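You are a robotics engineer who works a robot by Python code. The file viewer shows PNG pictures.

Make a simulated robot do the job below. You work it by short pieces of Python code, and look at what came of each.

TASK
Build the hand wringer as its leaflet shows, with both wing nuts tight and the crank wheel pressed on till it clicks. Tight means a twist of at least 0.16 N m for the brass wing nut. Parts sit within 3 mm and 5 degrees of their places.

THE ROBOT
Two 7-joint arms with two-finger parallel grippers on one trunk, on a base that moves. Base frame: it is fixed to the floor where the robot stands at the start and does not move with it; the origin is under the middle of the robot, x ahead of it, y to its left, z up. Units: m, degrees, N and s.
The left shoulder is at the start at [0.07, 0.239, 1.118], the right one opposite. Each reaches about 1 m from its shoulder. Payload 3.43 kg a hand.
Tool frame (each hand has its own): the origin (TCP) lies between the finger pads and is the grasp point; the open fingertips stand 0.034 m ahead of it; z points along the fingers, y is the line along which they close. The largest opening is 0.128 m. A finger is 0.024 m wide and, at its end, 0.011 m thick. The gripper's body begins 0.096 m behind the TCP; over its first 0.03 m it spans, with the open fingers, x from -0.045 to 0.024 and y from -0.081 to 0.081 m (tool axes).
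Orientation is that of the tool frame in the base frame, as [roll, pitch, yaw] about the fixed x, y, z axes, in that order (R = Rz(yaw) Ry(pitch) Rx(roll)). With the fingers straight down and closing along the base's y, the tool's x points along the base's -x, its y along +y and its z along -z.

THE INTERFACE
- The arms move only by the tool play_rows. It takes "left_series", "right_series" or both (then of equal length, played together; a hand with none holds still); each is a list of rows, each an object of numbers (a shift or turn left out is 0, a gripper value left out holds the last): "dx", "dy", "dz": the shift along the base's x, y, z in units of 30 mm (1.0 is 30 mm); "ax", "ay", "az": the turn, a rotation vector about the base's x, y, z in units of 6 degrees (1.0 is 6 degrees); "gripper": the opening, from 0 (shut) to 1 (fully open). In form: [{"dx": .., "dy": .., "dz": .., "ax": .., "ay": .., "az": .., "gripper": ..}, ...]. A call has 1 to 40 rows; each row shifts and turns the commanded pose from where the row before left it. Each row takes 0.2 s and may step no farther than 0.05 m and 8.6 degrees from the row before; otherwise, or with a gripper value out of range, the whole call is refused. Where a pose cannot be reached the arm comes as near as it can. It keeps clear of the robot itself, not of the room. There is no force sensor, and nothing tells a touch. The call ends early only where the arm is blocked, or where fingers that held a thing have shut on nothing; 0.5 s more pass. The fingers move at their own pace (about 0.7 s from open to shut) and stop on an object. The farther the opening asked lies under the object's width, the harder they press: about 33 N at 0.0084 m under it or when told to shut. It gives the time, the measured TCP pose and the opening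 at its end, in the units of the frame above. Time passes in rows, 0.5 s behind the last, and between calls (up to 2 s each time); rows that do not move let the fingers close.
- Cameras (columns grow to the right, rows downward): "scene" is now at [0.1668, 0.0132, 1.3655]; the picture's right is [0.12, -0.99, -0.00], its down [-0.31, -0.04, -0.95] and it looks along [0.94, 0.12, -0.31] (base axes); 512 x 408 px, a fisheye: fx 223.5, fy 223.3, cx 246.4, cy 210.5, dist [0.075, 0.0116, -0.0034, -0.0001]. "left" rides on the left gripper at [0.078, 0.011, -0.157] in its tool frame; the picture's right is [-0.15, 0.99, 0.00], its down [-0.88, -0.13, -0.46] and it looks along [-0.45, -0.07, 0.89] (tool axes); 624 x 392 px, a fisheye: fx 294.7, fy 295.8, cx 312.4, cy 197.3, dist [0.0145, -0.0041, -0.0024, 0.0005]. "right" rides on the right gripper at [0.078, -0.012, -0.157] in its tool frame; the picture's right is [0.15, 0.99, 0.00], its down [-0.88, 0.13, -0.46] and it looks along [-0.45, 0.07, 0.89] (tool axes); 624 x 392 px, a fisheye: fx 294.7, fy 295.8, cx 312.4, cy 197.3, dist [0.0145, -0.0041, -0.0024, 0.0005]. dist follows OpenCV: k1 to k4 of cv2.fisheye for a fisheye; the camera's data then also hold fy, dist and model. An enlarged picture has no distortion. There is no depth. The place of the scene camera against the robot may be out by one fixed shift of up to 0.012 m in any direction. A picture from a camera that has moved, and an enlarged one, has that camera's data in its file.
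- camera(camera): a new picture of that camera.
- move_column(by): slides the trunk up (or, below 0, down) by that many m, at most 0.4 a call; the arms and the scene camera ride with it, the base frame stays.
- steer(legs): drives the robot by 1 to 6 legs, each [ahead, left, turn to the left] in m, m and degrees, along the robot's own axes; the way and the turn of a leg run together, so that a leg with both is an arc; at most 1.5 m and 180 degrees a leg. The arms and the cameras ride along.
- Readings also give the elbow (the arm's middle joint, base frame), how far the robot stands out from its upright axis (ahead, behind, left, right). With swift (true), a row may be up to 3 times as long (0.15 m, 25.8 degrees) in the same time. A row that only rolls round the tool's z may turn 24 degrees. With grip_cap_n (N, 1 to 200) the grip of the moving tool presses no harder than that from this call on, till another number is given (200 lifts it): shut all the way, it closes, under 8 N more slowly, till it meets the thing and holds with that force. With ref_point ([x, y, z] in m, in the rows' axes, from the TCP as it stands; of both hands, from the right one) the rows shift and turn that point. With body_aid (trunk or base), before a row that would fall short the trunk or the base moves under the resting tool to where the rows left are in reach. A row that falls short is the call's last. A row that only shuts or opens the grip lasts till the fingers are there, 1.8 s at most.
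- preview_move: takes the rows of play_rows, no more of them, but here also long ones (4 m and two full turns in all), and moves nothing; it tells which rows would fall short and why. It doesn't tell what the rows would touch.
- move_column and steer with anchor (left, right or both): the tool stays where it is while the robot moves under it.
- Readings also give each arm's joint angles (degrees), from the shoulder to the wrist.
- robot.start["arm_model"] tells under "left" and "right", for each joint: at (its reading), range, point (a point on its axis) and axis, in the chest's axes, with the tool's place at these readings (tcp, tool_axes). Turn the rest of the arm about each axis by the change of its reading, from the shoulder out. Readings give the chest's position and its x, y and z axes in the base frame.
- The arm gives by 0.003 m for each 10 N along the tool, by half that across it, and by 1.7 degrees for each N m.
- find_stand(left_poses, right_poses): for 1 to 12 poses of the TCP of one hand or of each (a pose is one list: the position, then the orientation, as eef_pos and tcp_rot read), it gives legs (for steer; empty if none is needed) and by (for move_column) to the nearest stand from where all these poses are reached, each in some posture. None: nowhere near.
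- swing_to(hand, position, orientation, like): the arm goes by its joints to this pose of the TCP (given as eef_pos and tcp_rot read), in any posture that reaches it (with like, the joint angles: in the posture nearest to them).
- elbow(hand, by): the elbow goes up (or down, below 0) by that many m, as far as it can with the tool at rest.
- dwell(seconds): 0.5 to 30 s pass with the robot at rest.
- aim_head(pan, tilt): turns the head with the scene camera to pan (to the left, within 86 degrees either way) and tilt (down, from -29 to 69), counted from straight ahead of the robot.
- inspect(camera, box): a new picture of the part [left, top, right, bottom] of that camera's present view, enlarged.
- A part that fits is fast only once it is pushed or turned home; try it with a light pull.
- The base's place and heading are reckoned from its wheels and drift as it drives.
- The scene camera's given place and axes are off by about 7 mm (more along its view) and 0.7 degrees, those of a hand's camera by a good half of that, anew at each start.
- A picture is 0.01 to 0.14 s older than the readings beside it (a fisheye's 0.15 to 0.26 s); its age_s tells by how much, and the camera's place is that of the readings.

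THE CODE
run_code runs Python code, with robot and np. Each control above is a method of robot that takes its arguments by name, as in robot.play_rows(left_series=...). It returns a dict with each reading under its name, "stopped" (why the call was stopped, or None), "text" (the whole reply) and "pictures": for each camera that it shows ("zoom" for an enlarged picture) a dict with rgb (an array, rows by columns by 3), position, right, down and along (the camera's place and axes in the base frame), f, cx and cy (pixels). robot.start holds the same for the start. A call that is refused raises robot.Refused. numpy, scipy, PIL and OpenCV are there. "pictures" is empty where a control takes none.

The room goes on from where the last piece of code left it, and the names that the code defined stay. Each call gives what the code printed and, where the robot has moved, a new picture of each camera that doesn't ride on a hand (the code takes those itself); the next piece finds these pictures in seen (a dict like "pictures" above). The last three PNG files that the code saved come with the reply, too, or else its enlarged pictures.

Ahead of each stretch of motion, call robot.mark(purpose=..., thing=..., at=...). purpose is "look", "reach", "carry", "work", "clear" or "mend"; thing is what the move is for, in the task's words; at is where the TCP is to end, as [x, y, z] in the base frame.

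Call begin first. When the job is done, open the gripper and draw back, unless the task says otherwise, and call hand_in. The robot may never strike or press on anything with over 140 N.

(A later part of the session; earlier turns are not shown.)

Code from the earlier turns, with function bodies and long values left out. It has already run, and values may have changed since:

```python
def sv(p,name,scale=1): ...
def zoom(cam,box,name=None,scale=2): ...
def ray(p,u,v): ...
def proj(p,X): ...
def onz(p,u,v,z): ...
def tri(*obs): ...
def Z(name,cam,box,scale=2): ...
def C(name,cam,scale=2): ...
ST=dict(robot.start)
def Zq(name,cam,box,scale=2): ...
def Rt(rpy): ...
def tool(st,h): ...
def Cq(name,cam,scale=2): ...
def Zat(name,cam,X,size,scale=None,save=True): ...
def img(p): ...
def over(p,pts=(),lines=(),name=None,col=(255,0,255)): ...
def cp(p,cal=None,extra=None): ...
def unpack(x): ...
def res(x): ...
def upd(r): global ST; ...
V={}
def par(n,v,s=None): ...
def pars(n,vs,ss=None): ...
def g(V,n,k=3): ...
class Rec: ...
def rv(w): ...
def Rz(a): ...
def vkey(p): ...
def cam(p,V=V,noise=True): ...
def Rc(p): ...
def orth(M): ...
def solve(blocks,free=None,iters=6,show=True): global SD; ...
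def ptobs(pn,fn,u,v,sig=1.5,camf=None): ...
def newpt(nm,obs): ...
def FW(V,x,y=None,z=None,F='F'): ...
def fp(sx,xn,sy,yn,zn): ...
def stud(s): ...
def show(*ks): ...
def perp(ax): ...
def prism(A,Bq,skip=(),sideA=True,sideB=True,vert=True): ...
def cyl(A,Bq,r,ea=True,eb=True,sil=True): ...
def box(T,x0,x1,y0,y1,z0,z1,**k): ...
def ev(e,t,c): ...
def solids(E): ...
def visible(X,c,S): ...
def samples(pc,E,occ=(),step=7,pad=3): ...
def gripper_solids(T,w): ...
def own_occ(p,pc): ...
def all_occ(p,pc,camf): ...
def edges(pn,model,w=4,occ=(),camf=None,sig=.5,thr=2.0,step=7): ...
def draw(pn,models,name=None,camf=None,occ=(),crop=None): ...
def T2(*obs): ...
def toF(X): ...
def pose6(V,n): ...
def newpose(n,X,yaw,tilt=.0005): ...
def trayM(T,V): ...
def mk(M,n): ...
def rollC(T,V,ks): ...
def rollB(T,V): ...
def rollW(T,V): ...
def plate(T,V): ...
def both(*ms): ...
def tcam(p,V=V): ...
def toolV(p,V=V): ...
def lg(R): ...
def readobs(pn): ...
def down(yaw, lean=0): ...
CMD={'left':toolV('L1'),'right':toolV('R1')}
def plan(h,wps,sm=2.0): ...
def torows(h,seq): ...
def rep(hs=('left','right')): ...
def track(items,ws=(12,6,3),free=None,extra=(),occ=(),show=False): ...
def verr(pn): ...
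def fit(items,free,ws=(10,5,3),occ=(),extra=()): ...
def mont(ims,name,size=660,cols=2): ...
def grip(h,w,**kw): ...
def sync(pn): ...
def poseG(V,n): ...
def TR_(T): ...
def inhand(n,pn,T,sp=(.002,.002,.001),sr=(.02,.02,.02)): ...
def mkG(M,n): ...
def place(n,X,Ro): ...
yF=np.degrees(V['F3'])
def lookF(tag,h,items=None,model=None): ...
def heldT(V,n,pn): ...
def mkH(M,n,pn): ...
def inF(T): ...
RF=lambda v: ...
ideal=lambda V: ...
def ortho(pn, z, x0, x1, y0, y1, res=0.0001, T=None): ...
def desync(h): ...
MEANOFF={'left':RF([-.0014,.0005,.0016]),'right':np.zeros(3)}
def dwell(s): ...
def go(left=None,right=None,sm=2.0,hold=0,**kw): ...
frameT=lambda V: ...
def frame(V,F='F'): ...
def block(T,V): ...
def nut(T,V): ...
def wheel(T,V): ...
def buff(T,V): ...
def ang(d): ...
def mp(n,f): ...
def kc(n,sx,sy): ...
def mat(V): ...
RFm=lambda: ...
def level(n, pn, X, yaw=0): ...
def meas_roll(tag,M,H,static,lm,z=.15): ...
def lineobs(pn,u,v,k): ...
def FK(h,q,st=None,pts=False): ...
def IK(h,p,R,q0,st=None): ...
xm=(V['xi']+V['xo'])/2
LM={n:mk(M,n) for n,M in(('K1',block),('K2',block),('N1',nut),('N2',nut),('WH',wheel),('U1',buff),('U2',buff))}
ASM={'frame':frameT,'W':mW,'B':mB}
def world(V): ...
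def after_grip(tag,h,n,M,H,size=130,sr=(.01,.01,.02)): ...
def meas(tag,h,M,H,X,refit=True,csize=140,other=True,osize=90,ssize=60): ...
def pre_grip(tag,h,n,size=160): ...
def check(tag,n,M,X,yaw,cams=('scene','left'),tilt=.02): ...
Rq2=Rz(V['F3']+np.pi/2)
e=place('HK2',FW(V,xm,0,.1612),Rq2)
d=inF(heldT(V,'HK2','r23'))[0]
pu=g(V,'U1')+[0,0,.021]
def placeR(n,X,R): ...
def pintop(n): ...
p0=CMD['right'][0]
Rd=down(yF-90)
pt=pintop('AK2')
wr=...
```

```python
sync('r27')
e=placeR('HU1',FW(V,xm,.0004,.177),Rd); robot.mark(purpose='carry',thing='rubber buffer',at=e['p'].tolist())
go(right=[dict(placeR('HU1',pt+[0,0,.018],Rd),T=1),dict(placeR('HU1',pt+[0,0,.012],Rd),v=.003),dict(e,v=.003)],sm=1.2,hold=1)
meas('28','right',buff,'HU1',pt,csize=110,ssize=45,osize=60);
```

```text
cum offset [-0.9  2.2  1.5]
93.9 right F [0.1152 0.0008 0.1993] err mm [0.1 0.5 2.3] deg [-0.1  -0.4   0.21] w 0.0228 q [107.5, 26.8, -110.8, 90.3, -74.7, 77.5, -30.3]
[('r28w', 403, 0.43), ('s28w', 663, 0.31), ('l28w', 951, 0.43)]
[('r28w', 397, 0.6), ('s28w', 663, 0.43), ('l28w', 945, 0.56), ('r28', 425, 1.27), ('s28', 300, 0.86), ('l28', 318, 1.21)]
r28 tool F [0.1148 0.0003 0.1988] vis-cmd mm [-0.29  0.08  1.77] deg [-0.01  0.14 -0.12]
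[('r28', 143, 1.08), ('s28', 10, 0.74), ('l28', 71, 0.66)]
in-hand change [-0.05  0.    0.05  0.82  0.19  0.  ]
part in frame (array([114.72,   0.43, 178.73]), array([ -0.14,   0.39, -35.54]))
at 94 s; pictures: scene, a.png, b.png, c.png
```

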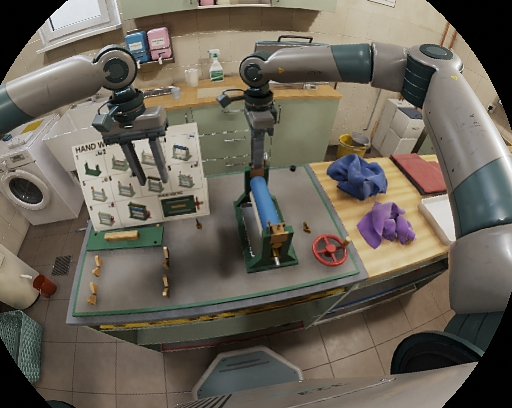

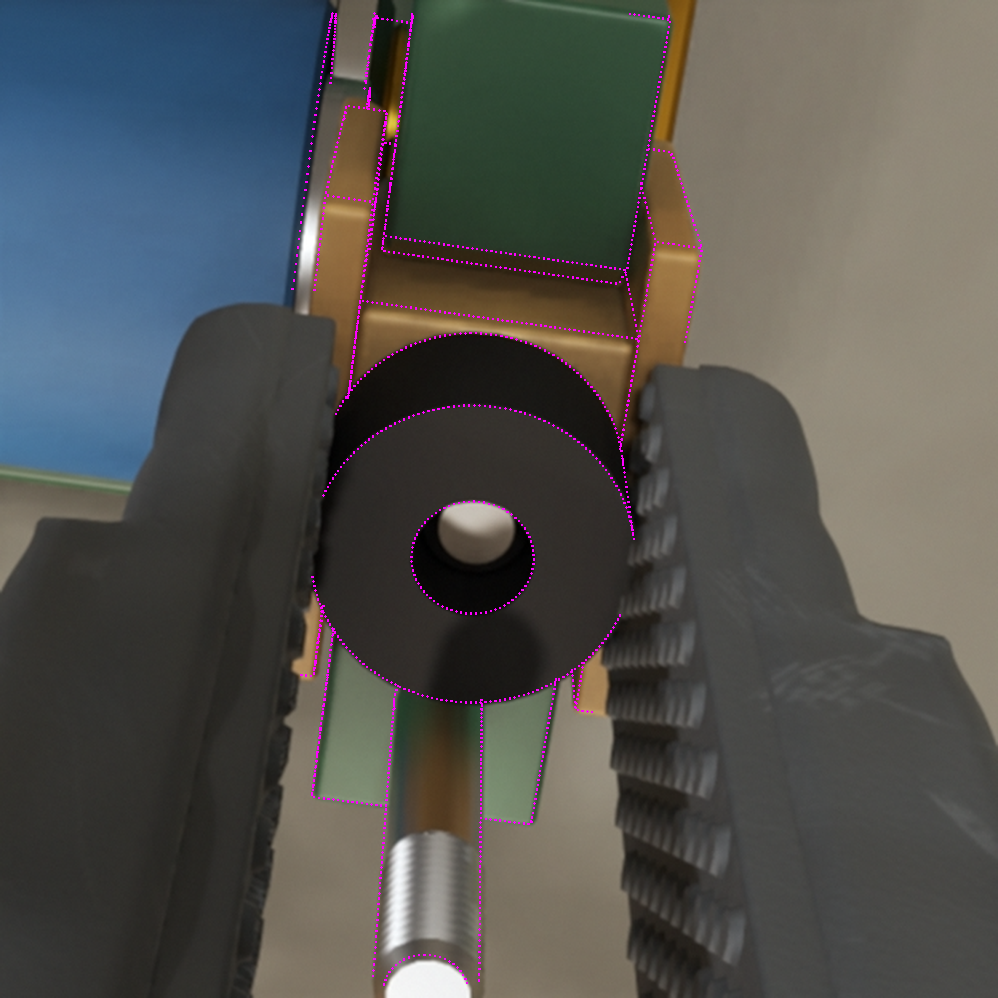

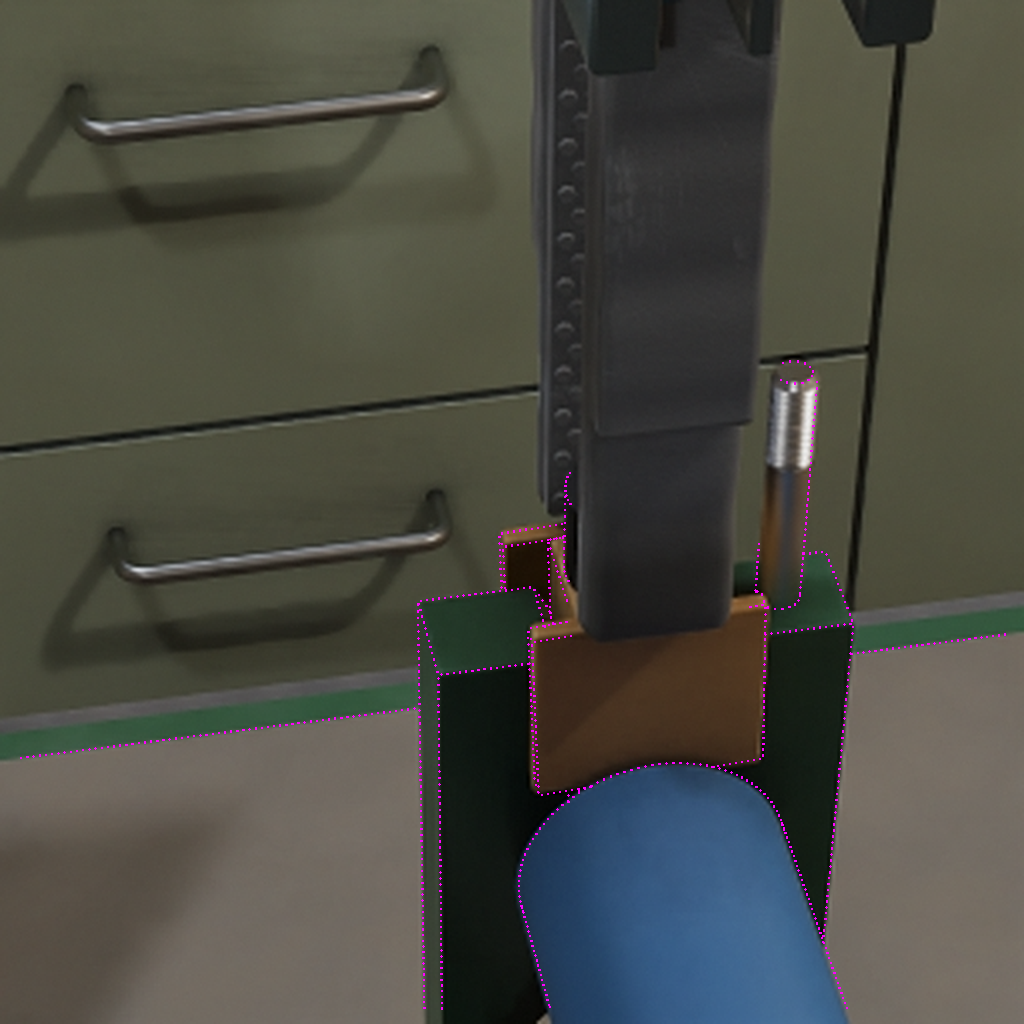

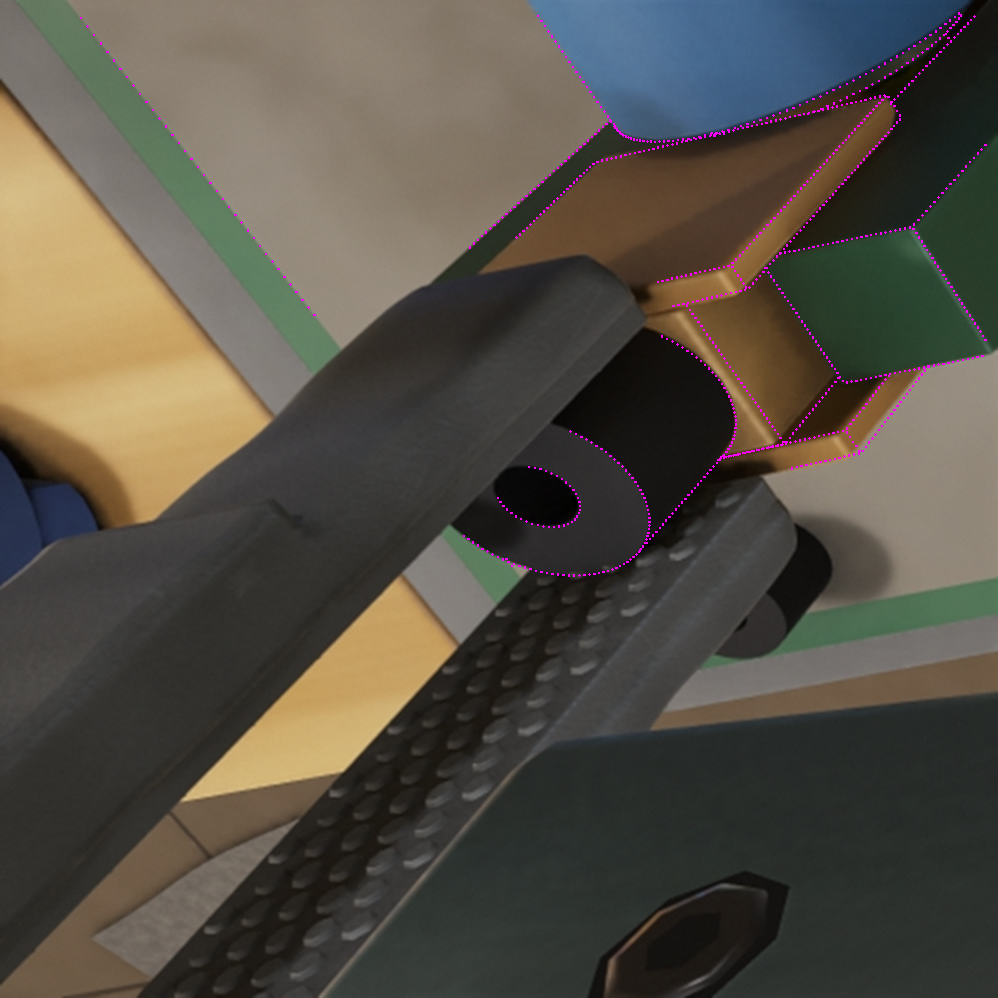

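```python
sync('r28'); desync('right')
p0=CMD['right'][0]
robot.mark(purpose='clear',thing='rubber buffer',at=(p0+[0,0,.05]).tolist())
grip('right',.042)
pu=g(V,'U2')+[0,0,.021]
wr=[dict(p=p0+[0,0,.055],v=.024),dict(p=FW(V,.18,-.08,.22)),dict(p=pu+[0,0,.065]),dict(p=pu+[0,0,.022],v=.018)]
go(right=wr,dry=True)
robot.mark(purpose='reach',thing='rubber buffer',at=pu.tolist())
go(right=wr,hold=1)
E29=pre_grip('29','right','U2',104); ASM.pop('AK2'); check('29','AU2',buff,FW(V,xm,0,.178),yF+90); check('29','AK2',block,FW(V,xm,0,.162),yF+90)
```

```text
cum offset [-1.2  2.3  3.2]
94.9 right F [0.1135 0.0009 0.197 ] err mm [-1.   1.5  0.2] deg [-0.19 -0.44  0.33] w 0.0419 q [107.4, 26.9, -110.9, 90.5, -74.8, 77.4, -30.2]
15 rows: every row is in reach
99.0 right F [ 0.2722 -0.1879  0.0471] err mm [0.9 2.4 0.3] deg [-0.19 -0.44  0.43] w 0.0419 q [87.2, 22.3, -109.3, 36.8, -75.3, 75.3, -76.2]
[('r29w', 147, 0.12)]
[('r29', 243, 0.66), ('r29w', 145, 0.73)]
r29 tool F [ 0.2728 -0.189   0.0463] vis-cmd mm [ 1.46  1.37 -0.48] deg [-0.09 -0.56  0.39]
[('s29kw', 605, 0.21), ('l29kw', 961, 0.32)]
[('s29k', 248, 0.38), ('s29kw', 600, 0.3), ('l29k', 301, 0.84), ('l29kw', 958, 0.4)]
[('s29k', 57, 0.57), ('l29k', 100, 0.55)]
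AU2 (array([114.34,   1.47, 178.3 ]), array([-0.15,  2.36, 89.98]))
[('s29kw', 616, 0.22), ('l29kw', 975, 0.31)]
[('s29k', 342, 0.58), ('s29kw', 613, 0.34), ('l29k', 453, 0.62), ('l29kw', 971, 0.4)]
[('s29k', 104, 0.73), ('l29k', 200, 0.61)]
AK2 (array([114.88,   1.  , 161.88]), array([ 0.06,  2.57, 90.07]))
at 99 s; pictures: scene, a.png, b.png, c.png
```

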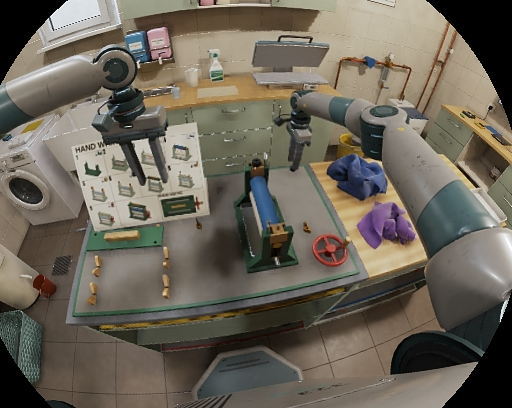

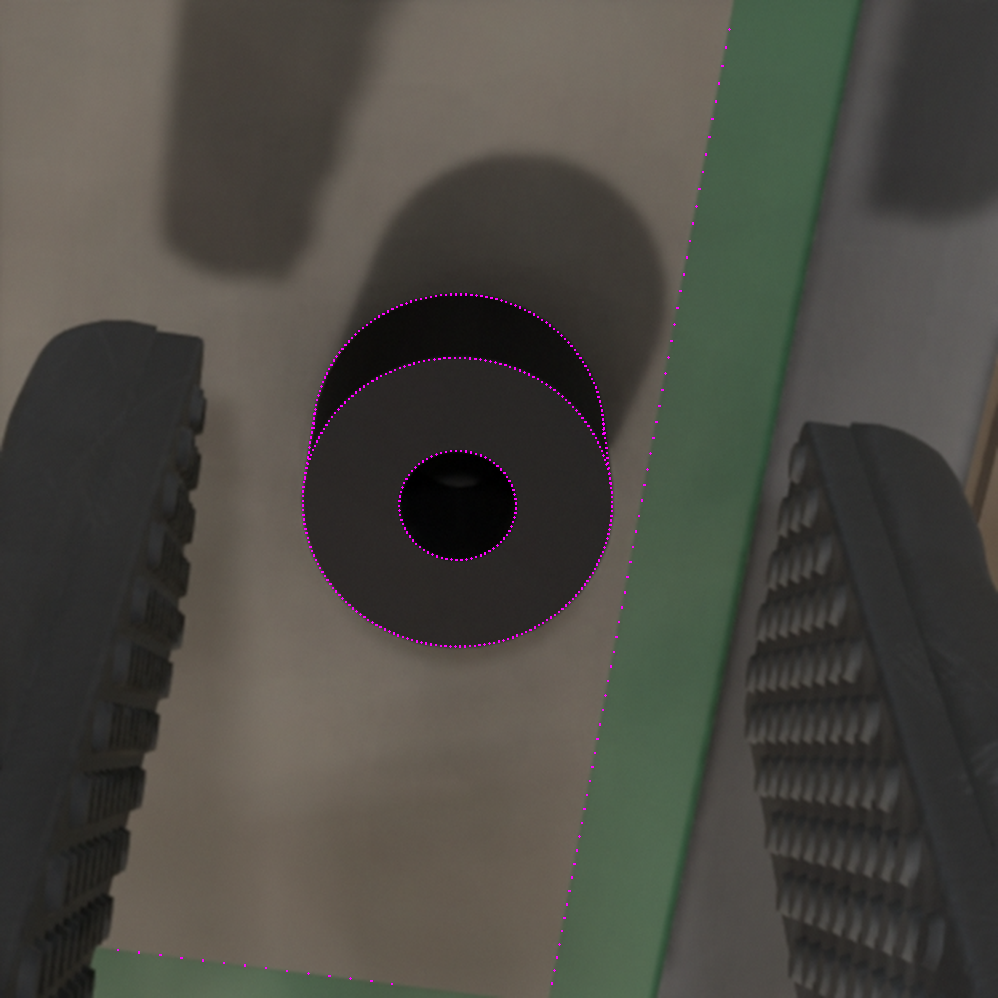

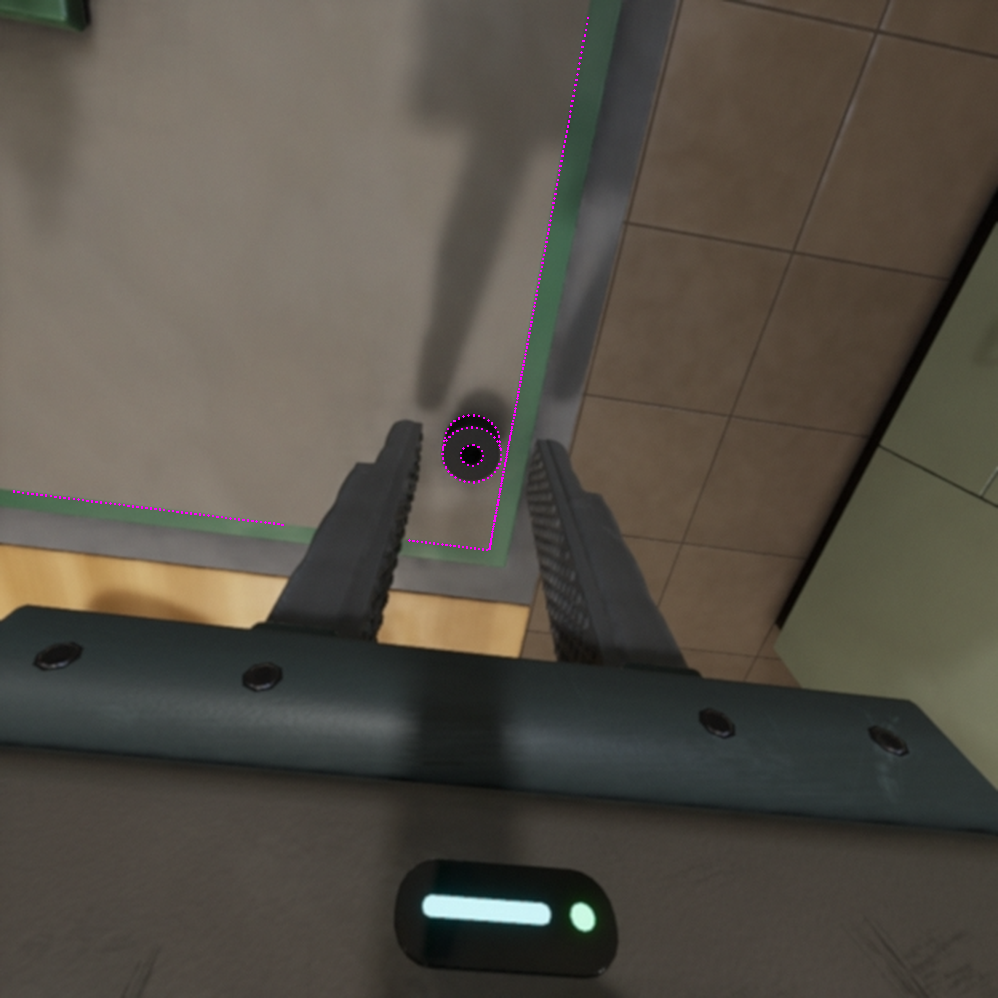

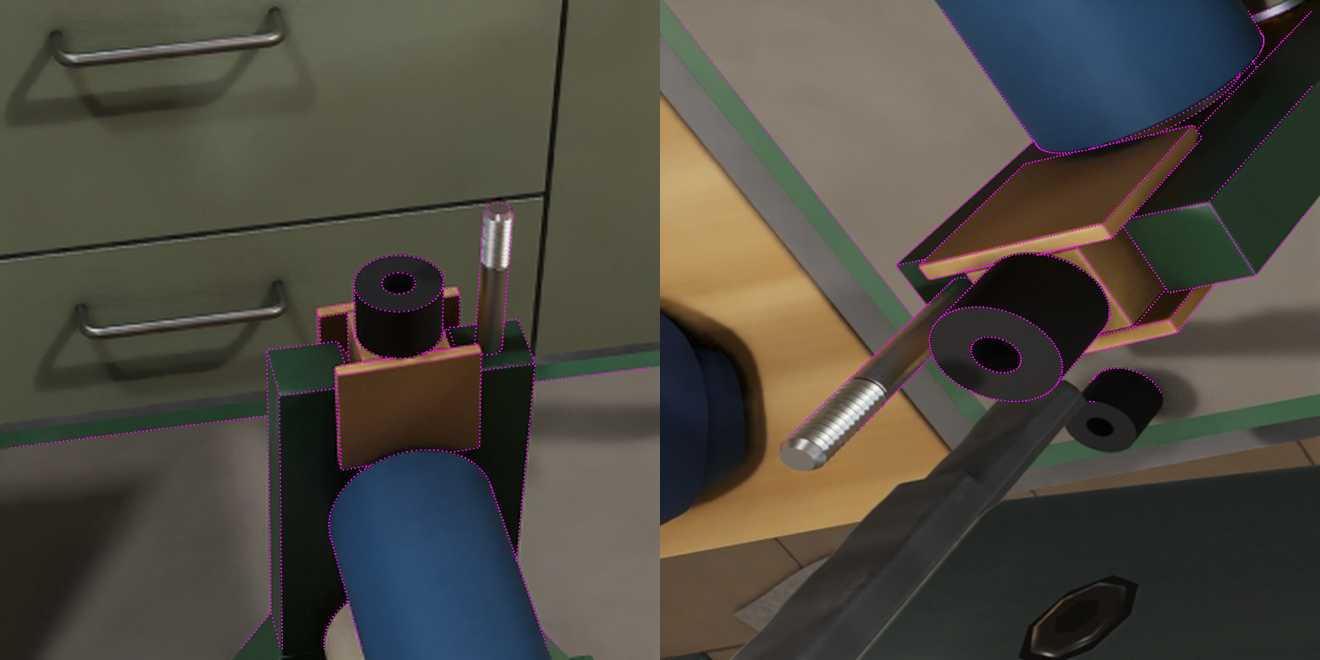

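```python
sync('r29')
robot.mark(purpose='reach',thing='rubber buffer',at=pu.tolist())
go(right=[dict(p=pu+RF([.0006,.0005,0]),R=Rd,v=.01)],sm=1.5)
grip('right',0,grip_cap_n=20)
after_grip('30','right','U2',buff,'HU2',104,sr=(.003,.003,.001))
assert .02<ST['right_gripper_width']<.026 and np.abs(g(V,'HU2')[:2]).max()<.004
desync('right'); p0=CMD['right'][0]; pt=pintop('AK1'); print(toF(pt))
wr=[dict(p=p0+[0,0,.05],v=.03),dict(placeR('HU2',pt+RF([.075,-.05,.045]),Rd)),dict(placeR('HU2',pt+[0,0,.036],Rd),v=.025),dict(placeR('HU2',pt+[0,0,.0205],Rd),v=.01)]
go(right=wr,dry=True)
robot.mark(purpose='carry',thing='rubber buffer',at=placeR('HU2',pt+[0,0,.005],Rd)['p'].tolist())
go(right=wr,hold=2)
E31=meas('31','right',buff,'HU2',pt+[0,0,.005],csize=110,ssize=45,osize=60)
```

```text
cum offset [-0.   2.7  0.7]
100.1 right F [ 0.2714 -0.1891  0.0266] err mm [-0.5  0.8  1.8] deg [ 0.    0.3  -0.29] w 0.0419 q [85.1, 21.1, -109.0, 33.7, -75.0, 74.9, -77.5]
101.3 right F [ 0.2718 -0.1889  0.0259] err mm [-0.1  1.   1.1] deg [ 0.    0.5  -0.19] w 0.0232 q [84.9, 20.7, -108.8, 32.6, -74.8, 75.2, -78.2]
[('r30w', 108, 0.14)]
r30 tool F [ 0.2715 -0.1899  0.0261] vis-cmd mm [-0.44 -0.05  1.28] deg [ 0.1   0.51 -0.22]
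[('r30', 159, 0.53)]
[ 0.0002 -0.0002  0.0211] [[-0.2952  0.9554  0.0028]
 [ 0.9554  0.2952 -0.0066]
 [-0.0071  0.0007 -1.    ]]
cum offset [-0.5  2.6  2. ]
[-0.1155  0.0013  0.173 ]
19 rows: every row is in reach
106.4 right F [-0.1151  0.0021  0.2145] err mm [ 0.2  0.9 -0.1] deg [-0.   -0.1  -0.19] w 0.0232 q [116.1, 34.9, -109.7, 133.7, -77.3, 72.8, 4.3]
[('r31w', 451, 0.42), ('s31w', 556, 0.25), ('l31w', 953, 0.35)]
[('r31w', 442, 0.55), ('s31w', 550, 0.35), ('l31w', 946, 0.47), ('r31', 538, 1.27), ('s31', 444, 0.57), ('l31', 454, 0.63)]
r31 tool F [-0.1157  0.001   0.2141] vis-cmd mm [-0.33 -0.14 -0.46] deg [ 0.   -0.2  -0.23]
[('r31', 146, 0.57), ('s31', 19, 1.79), ('l31', 62, 0.43)]
in-hand change [-0.07 -0.03  0.36  0.82 -0.1  -0.  ]
part in frame (array([-115.77,    1.13,  192.66]), array([  0.07,  -0.61, -17.41]))
at 106 s; pictures: scene, a.png, b.png, c.png
```

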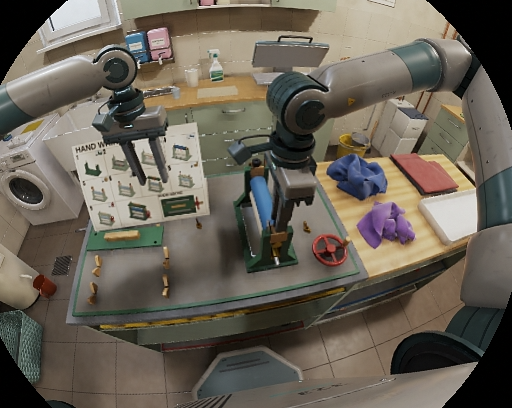

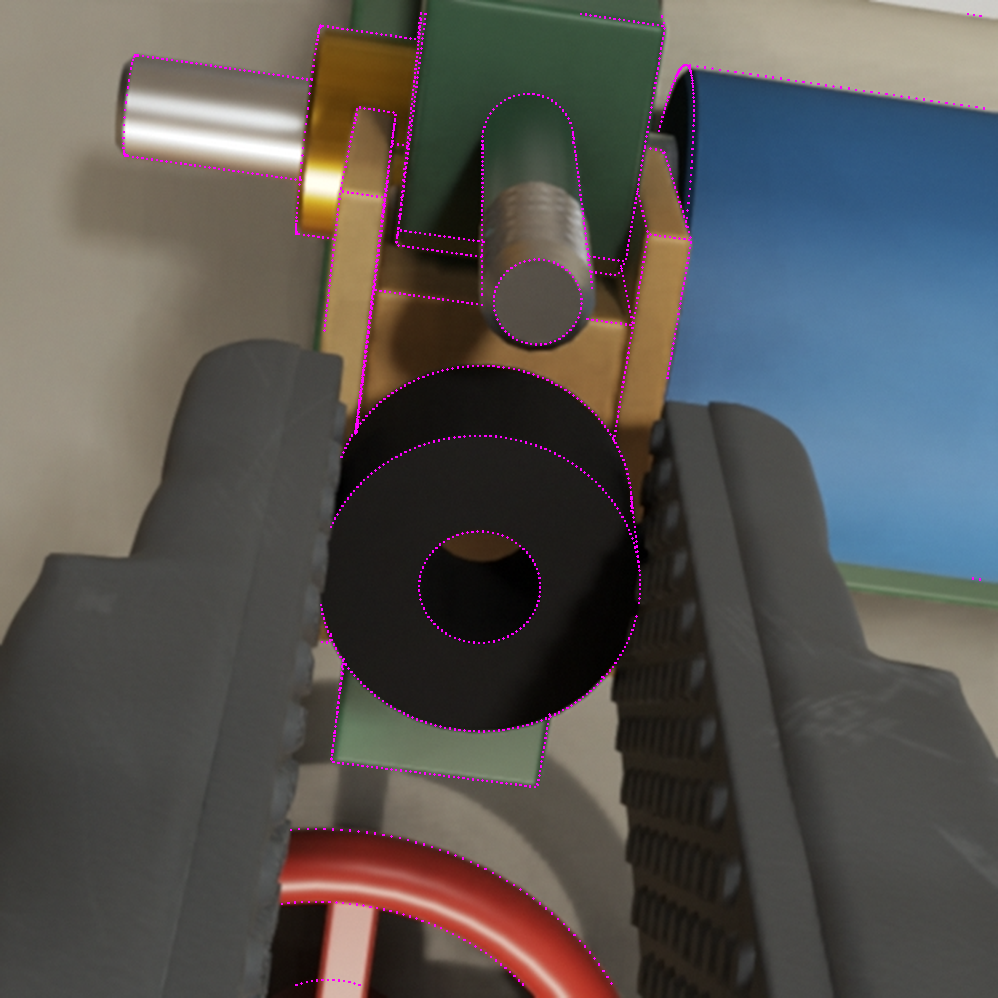

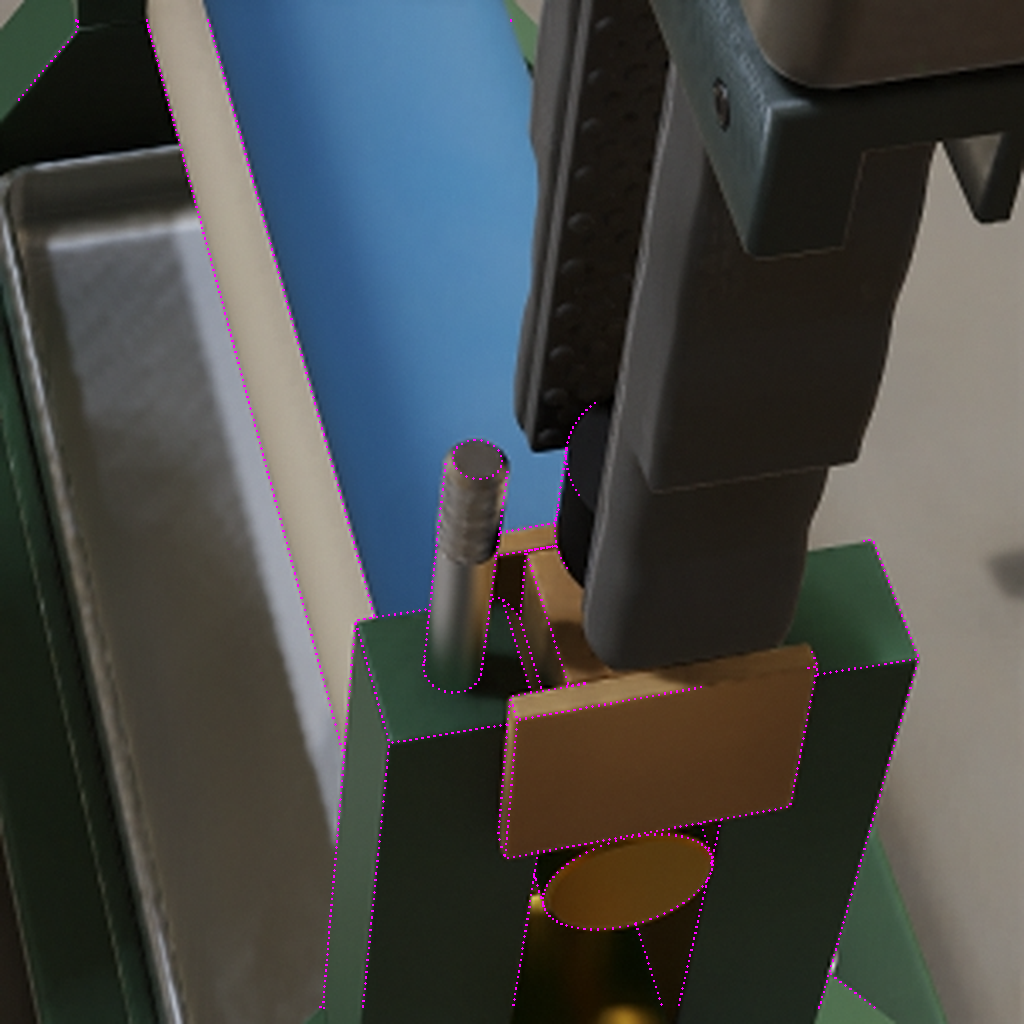

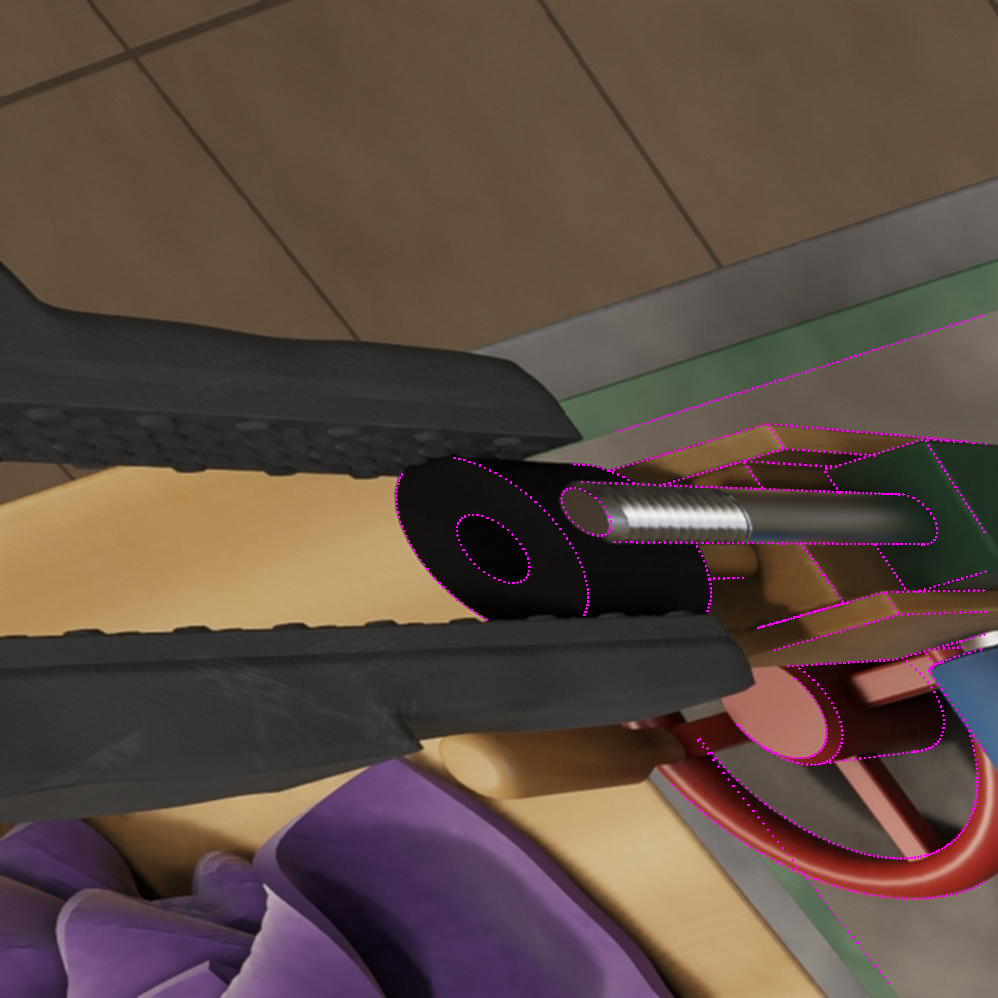

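```python
sync('r31')
e=placeR('HU2',FW(V,-xm,.0004,.177),Rd); robot.mark(purpose='carry',thing='rubber buffer',at=e['p'].tolist())
go(right=[dict(placeR('HU2',pt+[0,0,.018],Rd),T=1),dict(placeR('HU2',pt+[0,0,.012],Rd),v=.003),dict(e,v=.003)],sm=1.2,hold=1)
meas('32','right',buff,'HU2',pt,csize=110,ssize=45,osize=60);
print('handle top',[toF(T2(*o)[0]) for o in([('s1r',470,313),('l1r',742,434)],[('s1r',703,272),('l1r',450,506)])],toF(g(V,'PL')))
```

```text
cum offset [-1.8  1.2  0.7]
108.1 right F [-0.1135  0.0018  0.201 ] err mm [1.4 1.5 2.5] deg [-0.1  -0.1   0.31] w 0.0232 q [114.5, 34.6, -110.5, 133.7, -79.4, 72.3, 4.5]
[('r32w', 427, 0.41), ('s32w', 534, 0.25), ('l32w', 911, 0.37)]
[('r32w', 434, 0.62), ('s32w', 530, 0.39), ('l32w', 903, 0.48), ('r32', 545, 1.0), ('s32', 428, 0.5), ('l32', 426, 0.72)]
r32 tool F [-0.1148  0.001   0.1999] vis-cmd mm [0.06 0.68 1.45] deg [-0.07 -0.14  0.32]
[('r32', 135, 0.4), ('s32', 18, 1.14), ('l32', 48, 0.56)]
in-hand change [ 0.16  0.02 -0.4  -0.13 -0.25 -0.  ]
part in frame (array([-114.92,    1.21,  178.84]), array([ -0.02,  -0.58, -16.86]))
handle top [array([0.0334, 0.5081, 0.0323]), array([0.0438, 0.392 , 0.0258])] [0.0377 0.4508 0.0055]
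at 108 s; pictures: scene, a.png, b.png, c.png
```

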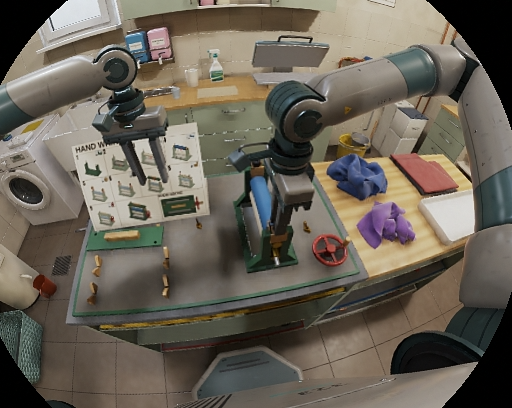

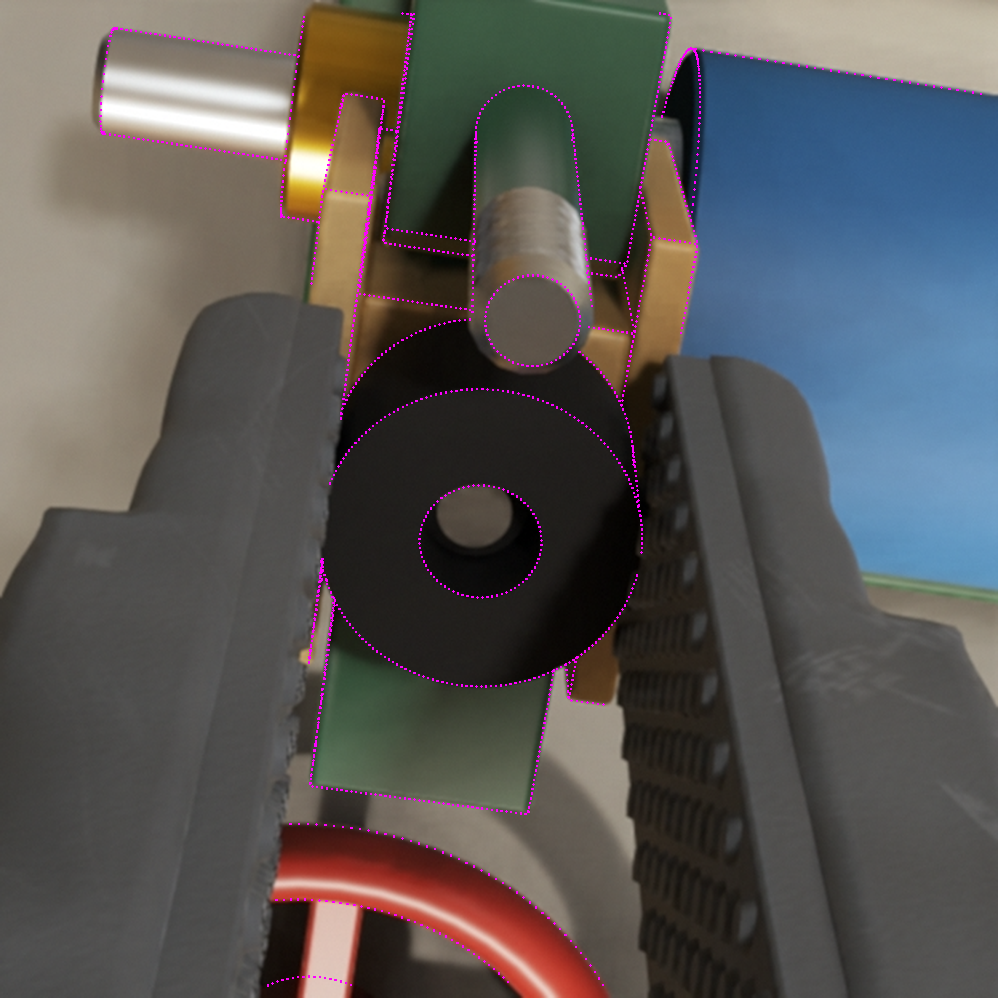

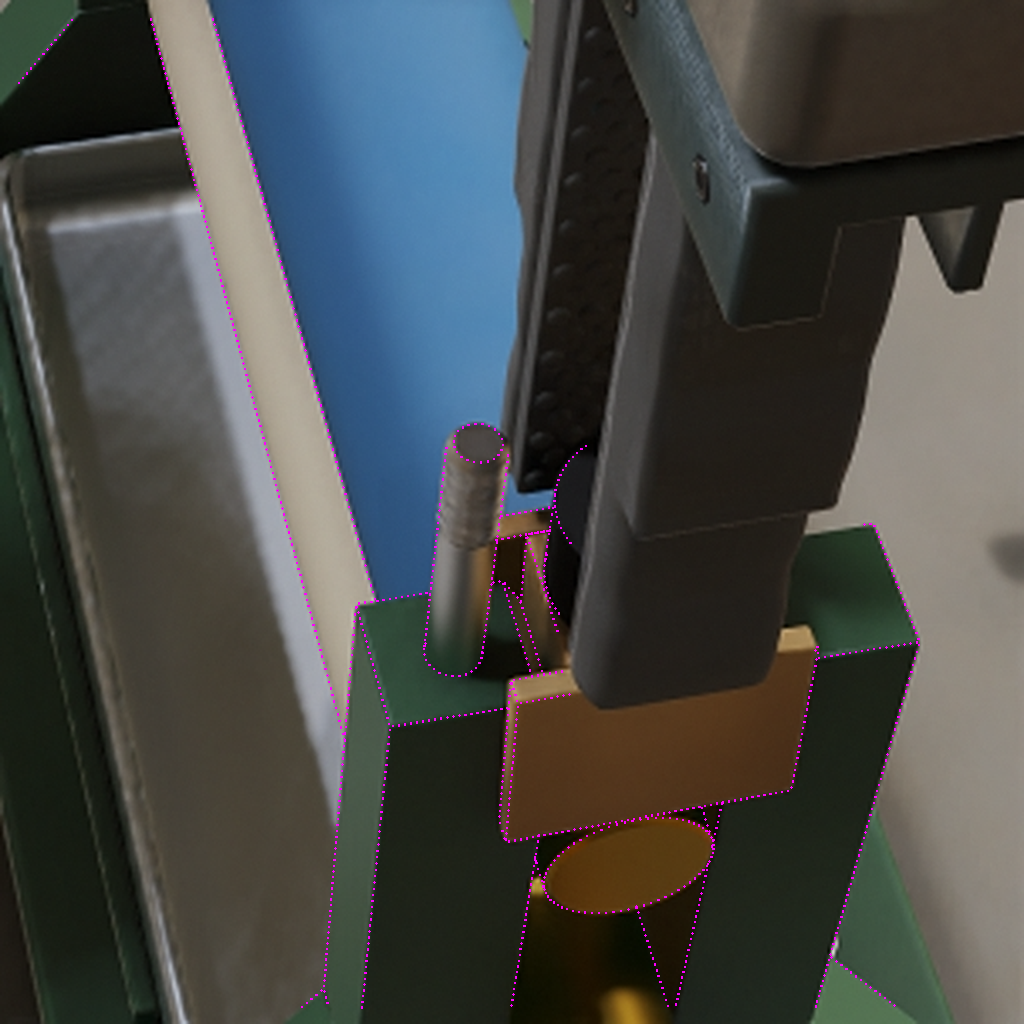

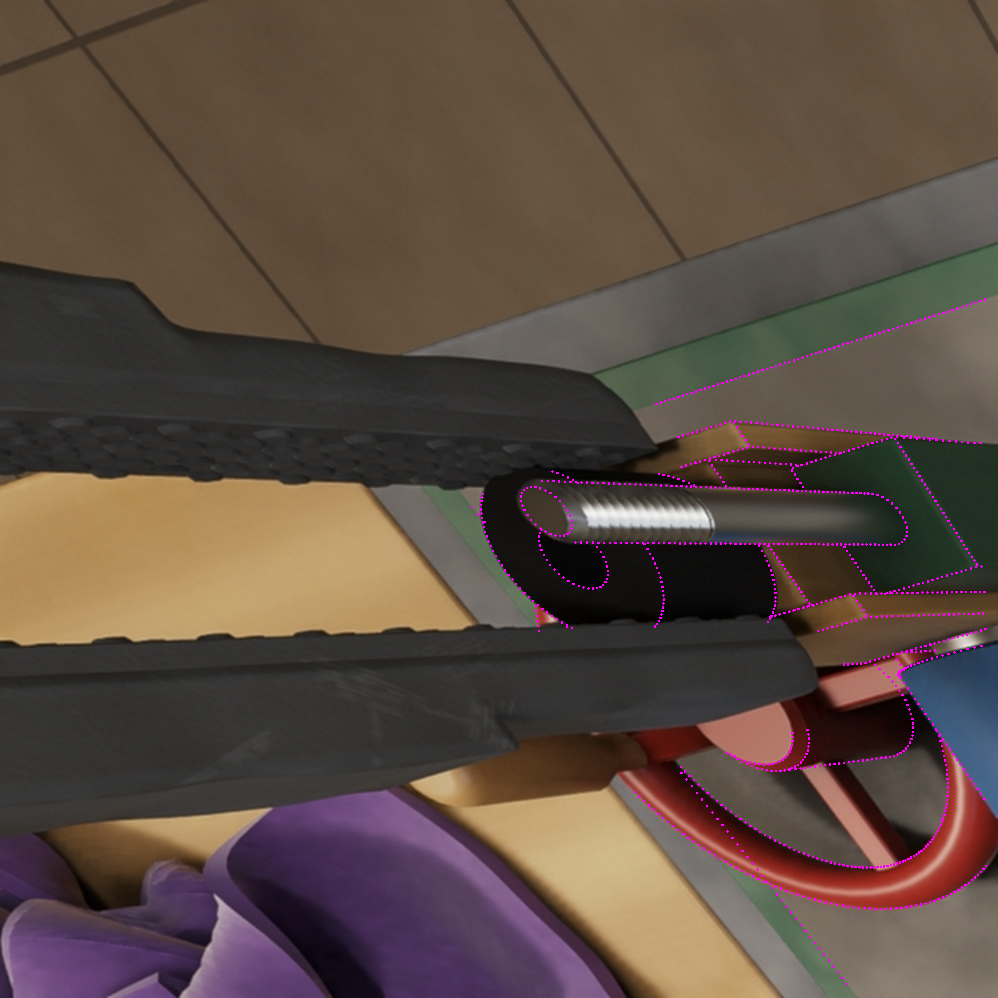

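```python
sync('r32'); desync('right'); sync('l32'); MEANOFF['left']=RF([-.0025,.0018,.001]); desync('left')
p0=CMD['right'][0]; pkR=FW(V,.06,-.235,.275)
robot.mark(purpose='clear',thing='rubber buffer',at=pkR.tolist())
grip('right',.042)
pP=g(V,'PL')+[0,0,.0375]; yP=np.degrees(V['PL3'])
wr=[dict(p=p0+[0,0,.055],v=.024),dict(p=pkR,R=down(yF+7))]
wl=[dict(p=pP+[0,0,.075],R=down(yP)),dict(p=pP+[0,0,.03],v=.02)]
go(left=wl,right=wr,dry=True)
robot.mark(purpose='reach',thing='top plate',at=pP.tolist())
go(left=wl,right=wr,hold=1)
LM['PL']=mk(plate,'PL')
E33=pre_grip('33','left','PL',300); ASM.pop('AK1'); check('33','AU1',buff,FW(V,-xm,0,.178),yF-90,cams=('scene','right')); check('33','AK1',block,FW(V,-xm,0,.162),yF-90,cams=('scene','right'))
```

```text
cum offset [-1.8  1.8  2.2]
cum offset [-4.2  1.3  0.2]
108.7 right F [-0.1133  0.0016  0.1983] err mm [ 1.2  1.2 -0.6] deg [-0.14  0.24 -0.01] w 0.042 q [114.3, 34.5, -110.6, 133.7, -79.6, 72.2, 4.5]
17 rows: every row is in reach
113.4 left F [0.0363 0.4505 0.0715] err mm [-1.4 -0.3 -1.5] deg [-0.1   0.01  0.22] w 0.0447 q [95.6, 50.9, -110.8, 105.3, 89.0, -73.0, 139.6]
113.4 right F [ 0.0611 -0.2327  0.2741] err mm [ 1.1  2.3 -0.9] deg [ 0.08  0.21 -0.39] w 0.042 q [111.4, 55.3, -102.2, 98.4, -77.3, 93.8, -143.5]
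[('l33w', 104, 0.3)]
[('l33', 119, 0.33), ('l33w', 106, 0.14)]
l33 tool F [0.0346 0.4519 0.0738] vis-cmd mm [-3.07  1.06  0.77] deg [-0.08 -0.01  0.14]
[('s33kw', 592, 0.25), ('r33kw', 787, 0.49)]
[('s33k', 443, 0.56), ('s33kw', 588, 0.32), ('r33k', 239, 0.54), ('r33kw', 779, 0.59)]
[('s33k', 80, 0.53), ('r33k', 45, 0.46)]
AU1 (array([-114.88,    2.13,  178.27]), array([ -0.25,  -2.35, -90.01]))
[('s33kw', 608, 0.24), ('r33kw', 834, 0.44)]
[('s33k', 524, 0.62), ('s33kw', 604, 0.35), ('r33k', 326, 0.52), ('r33kw', 829, 0.52)]
[('s33k', 137, 0.53), ('r33k', 165, 0.72)]
AK1 (array([-115.43,    1.21,  162.03]), array([ -0.05,  -2.58, -90.03]))
at 113 s; pictures: scene, a.png, b.png, c.png
```

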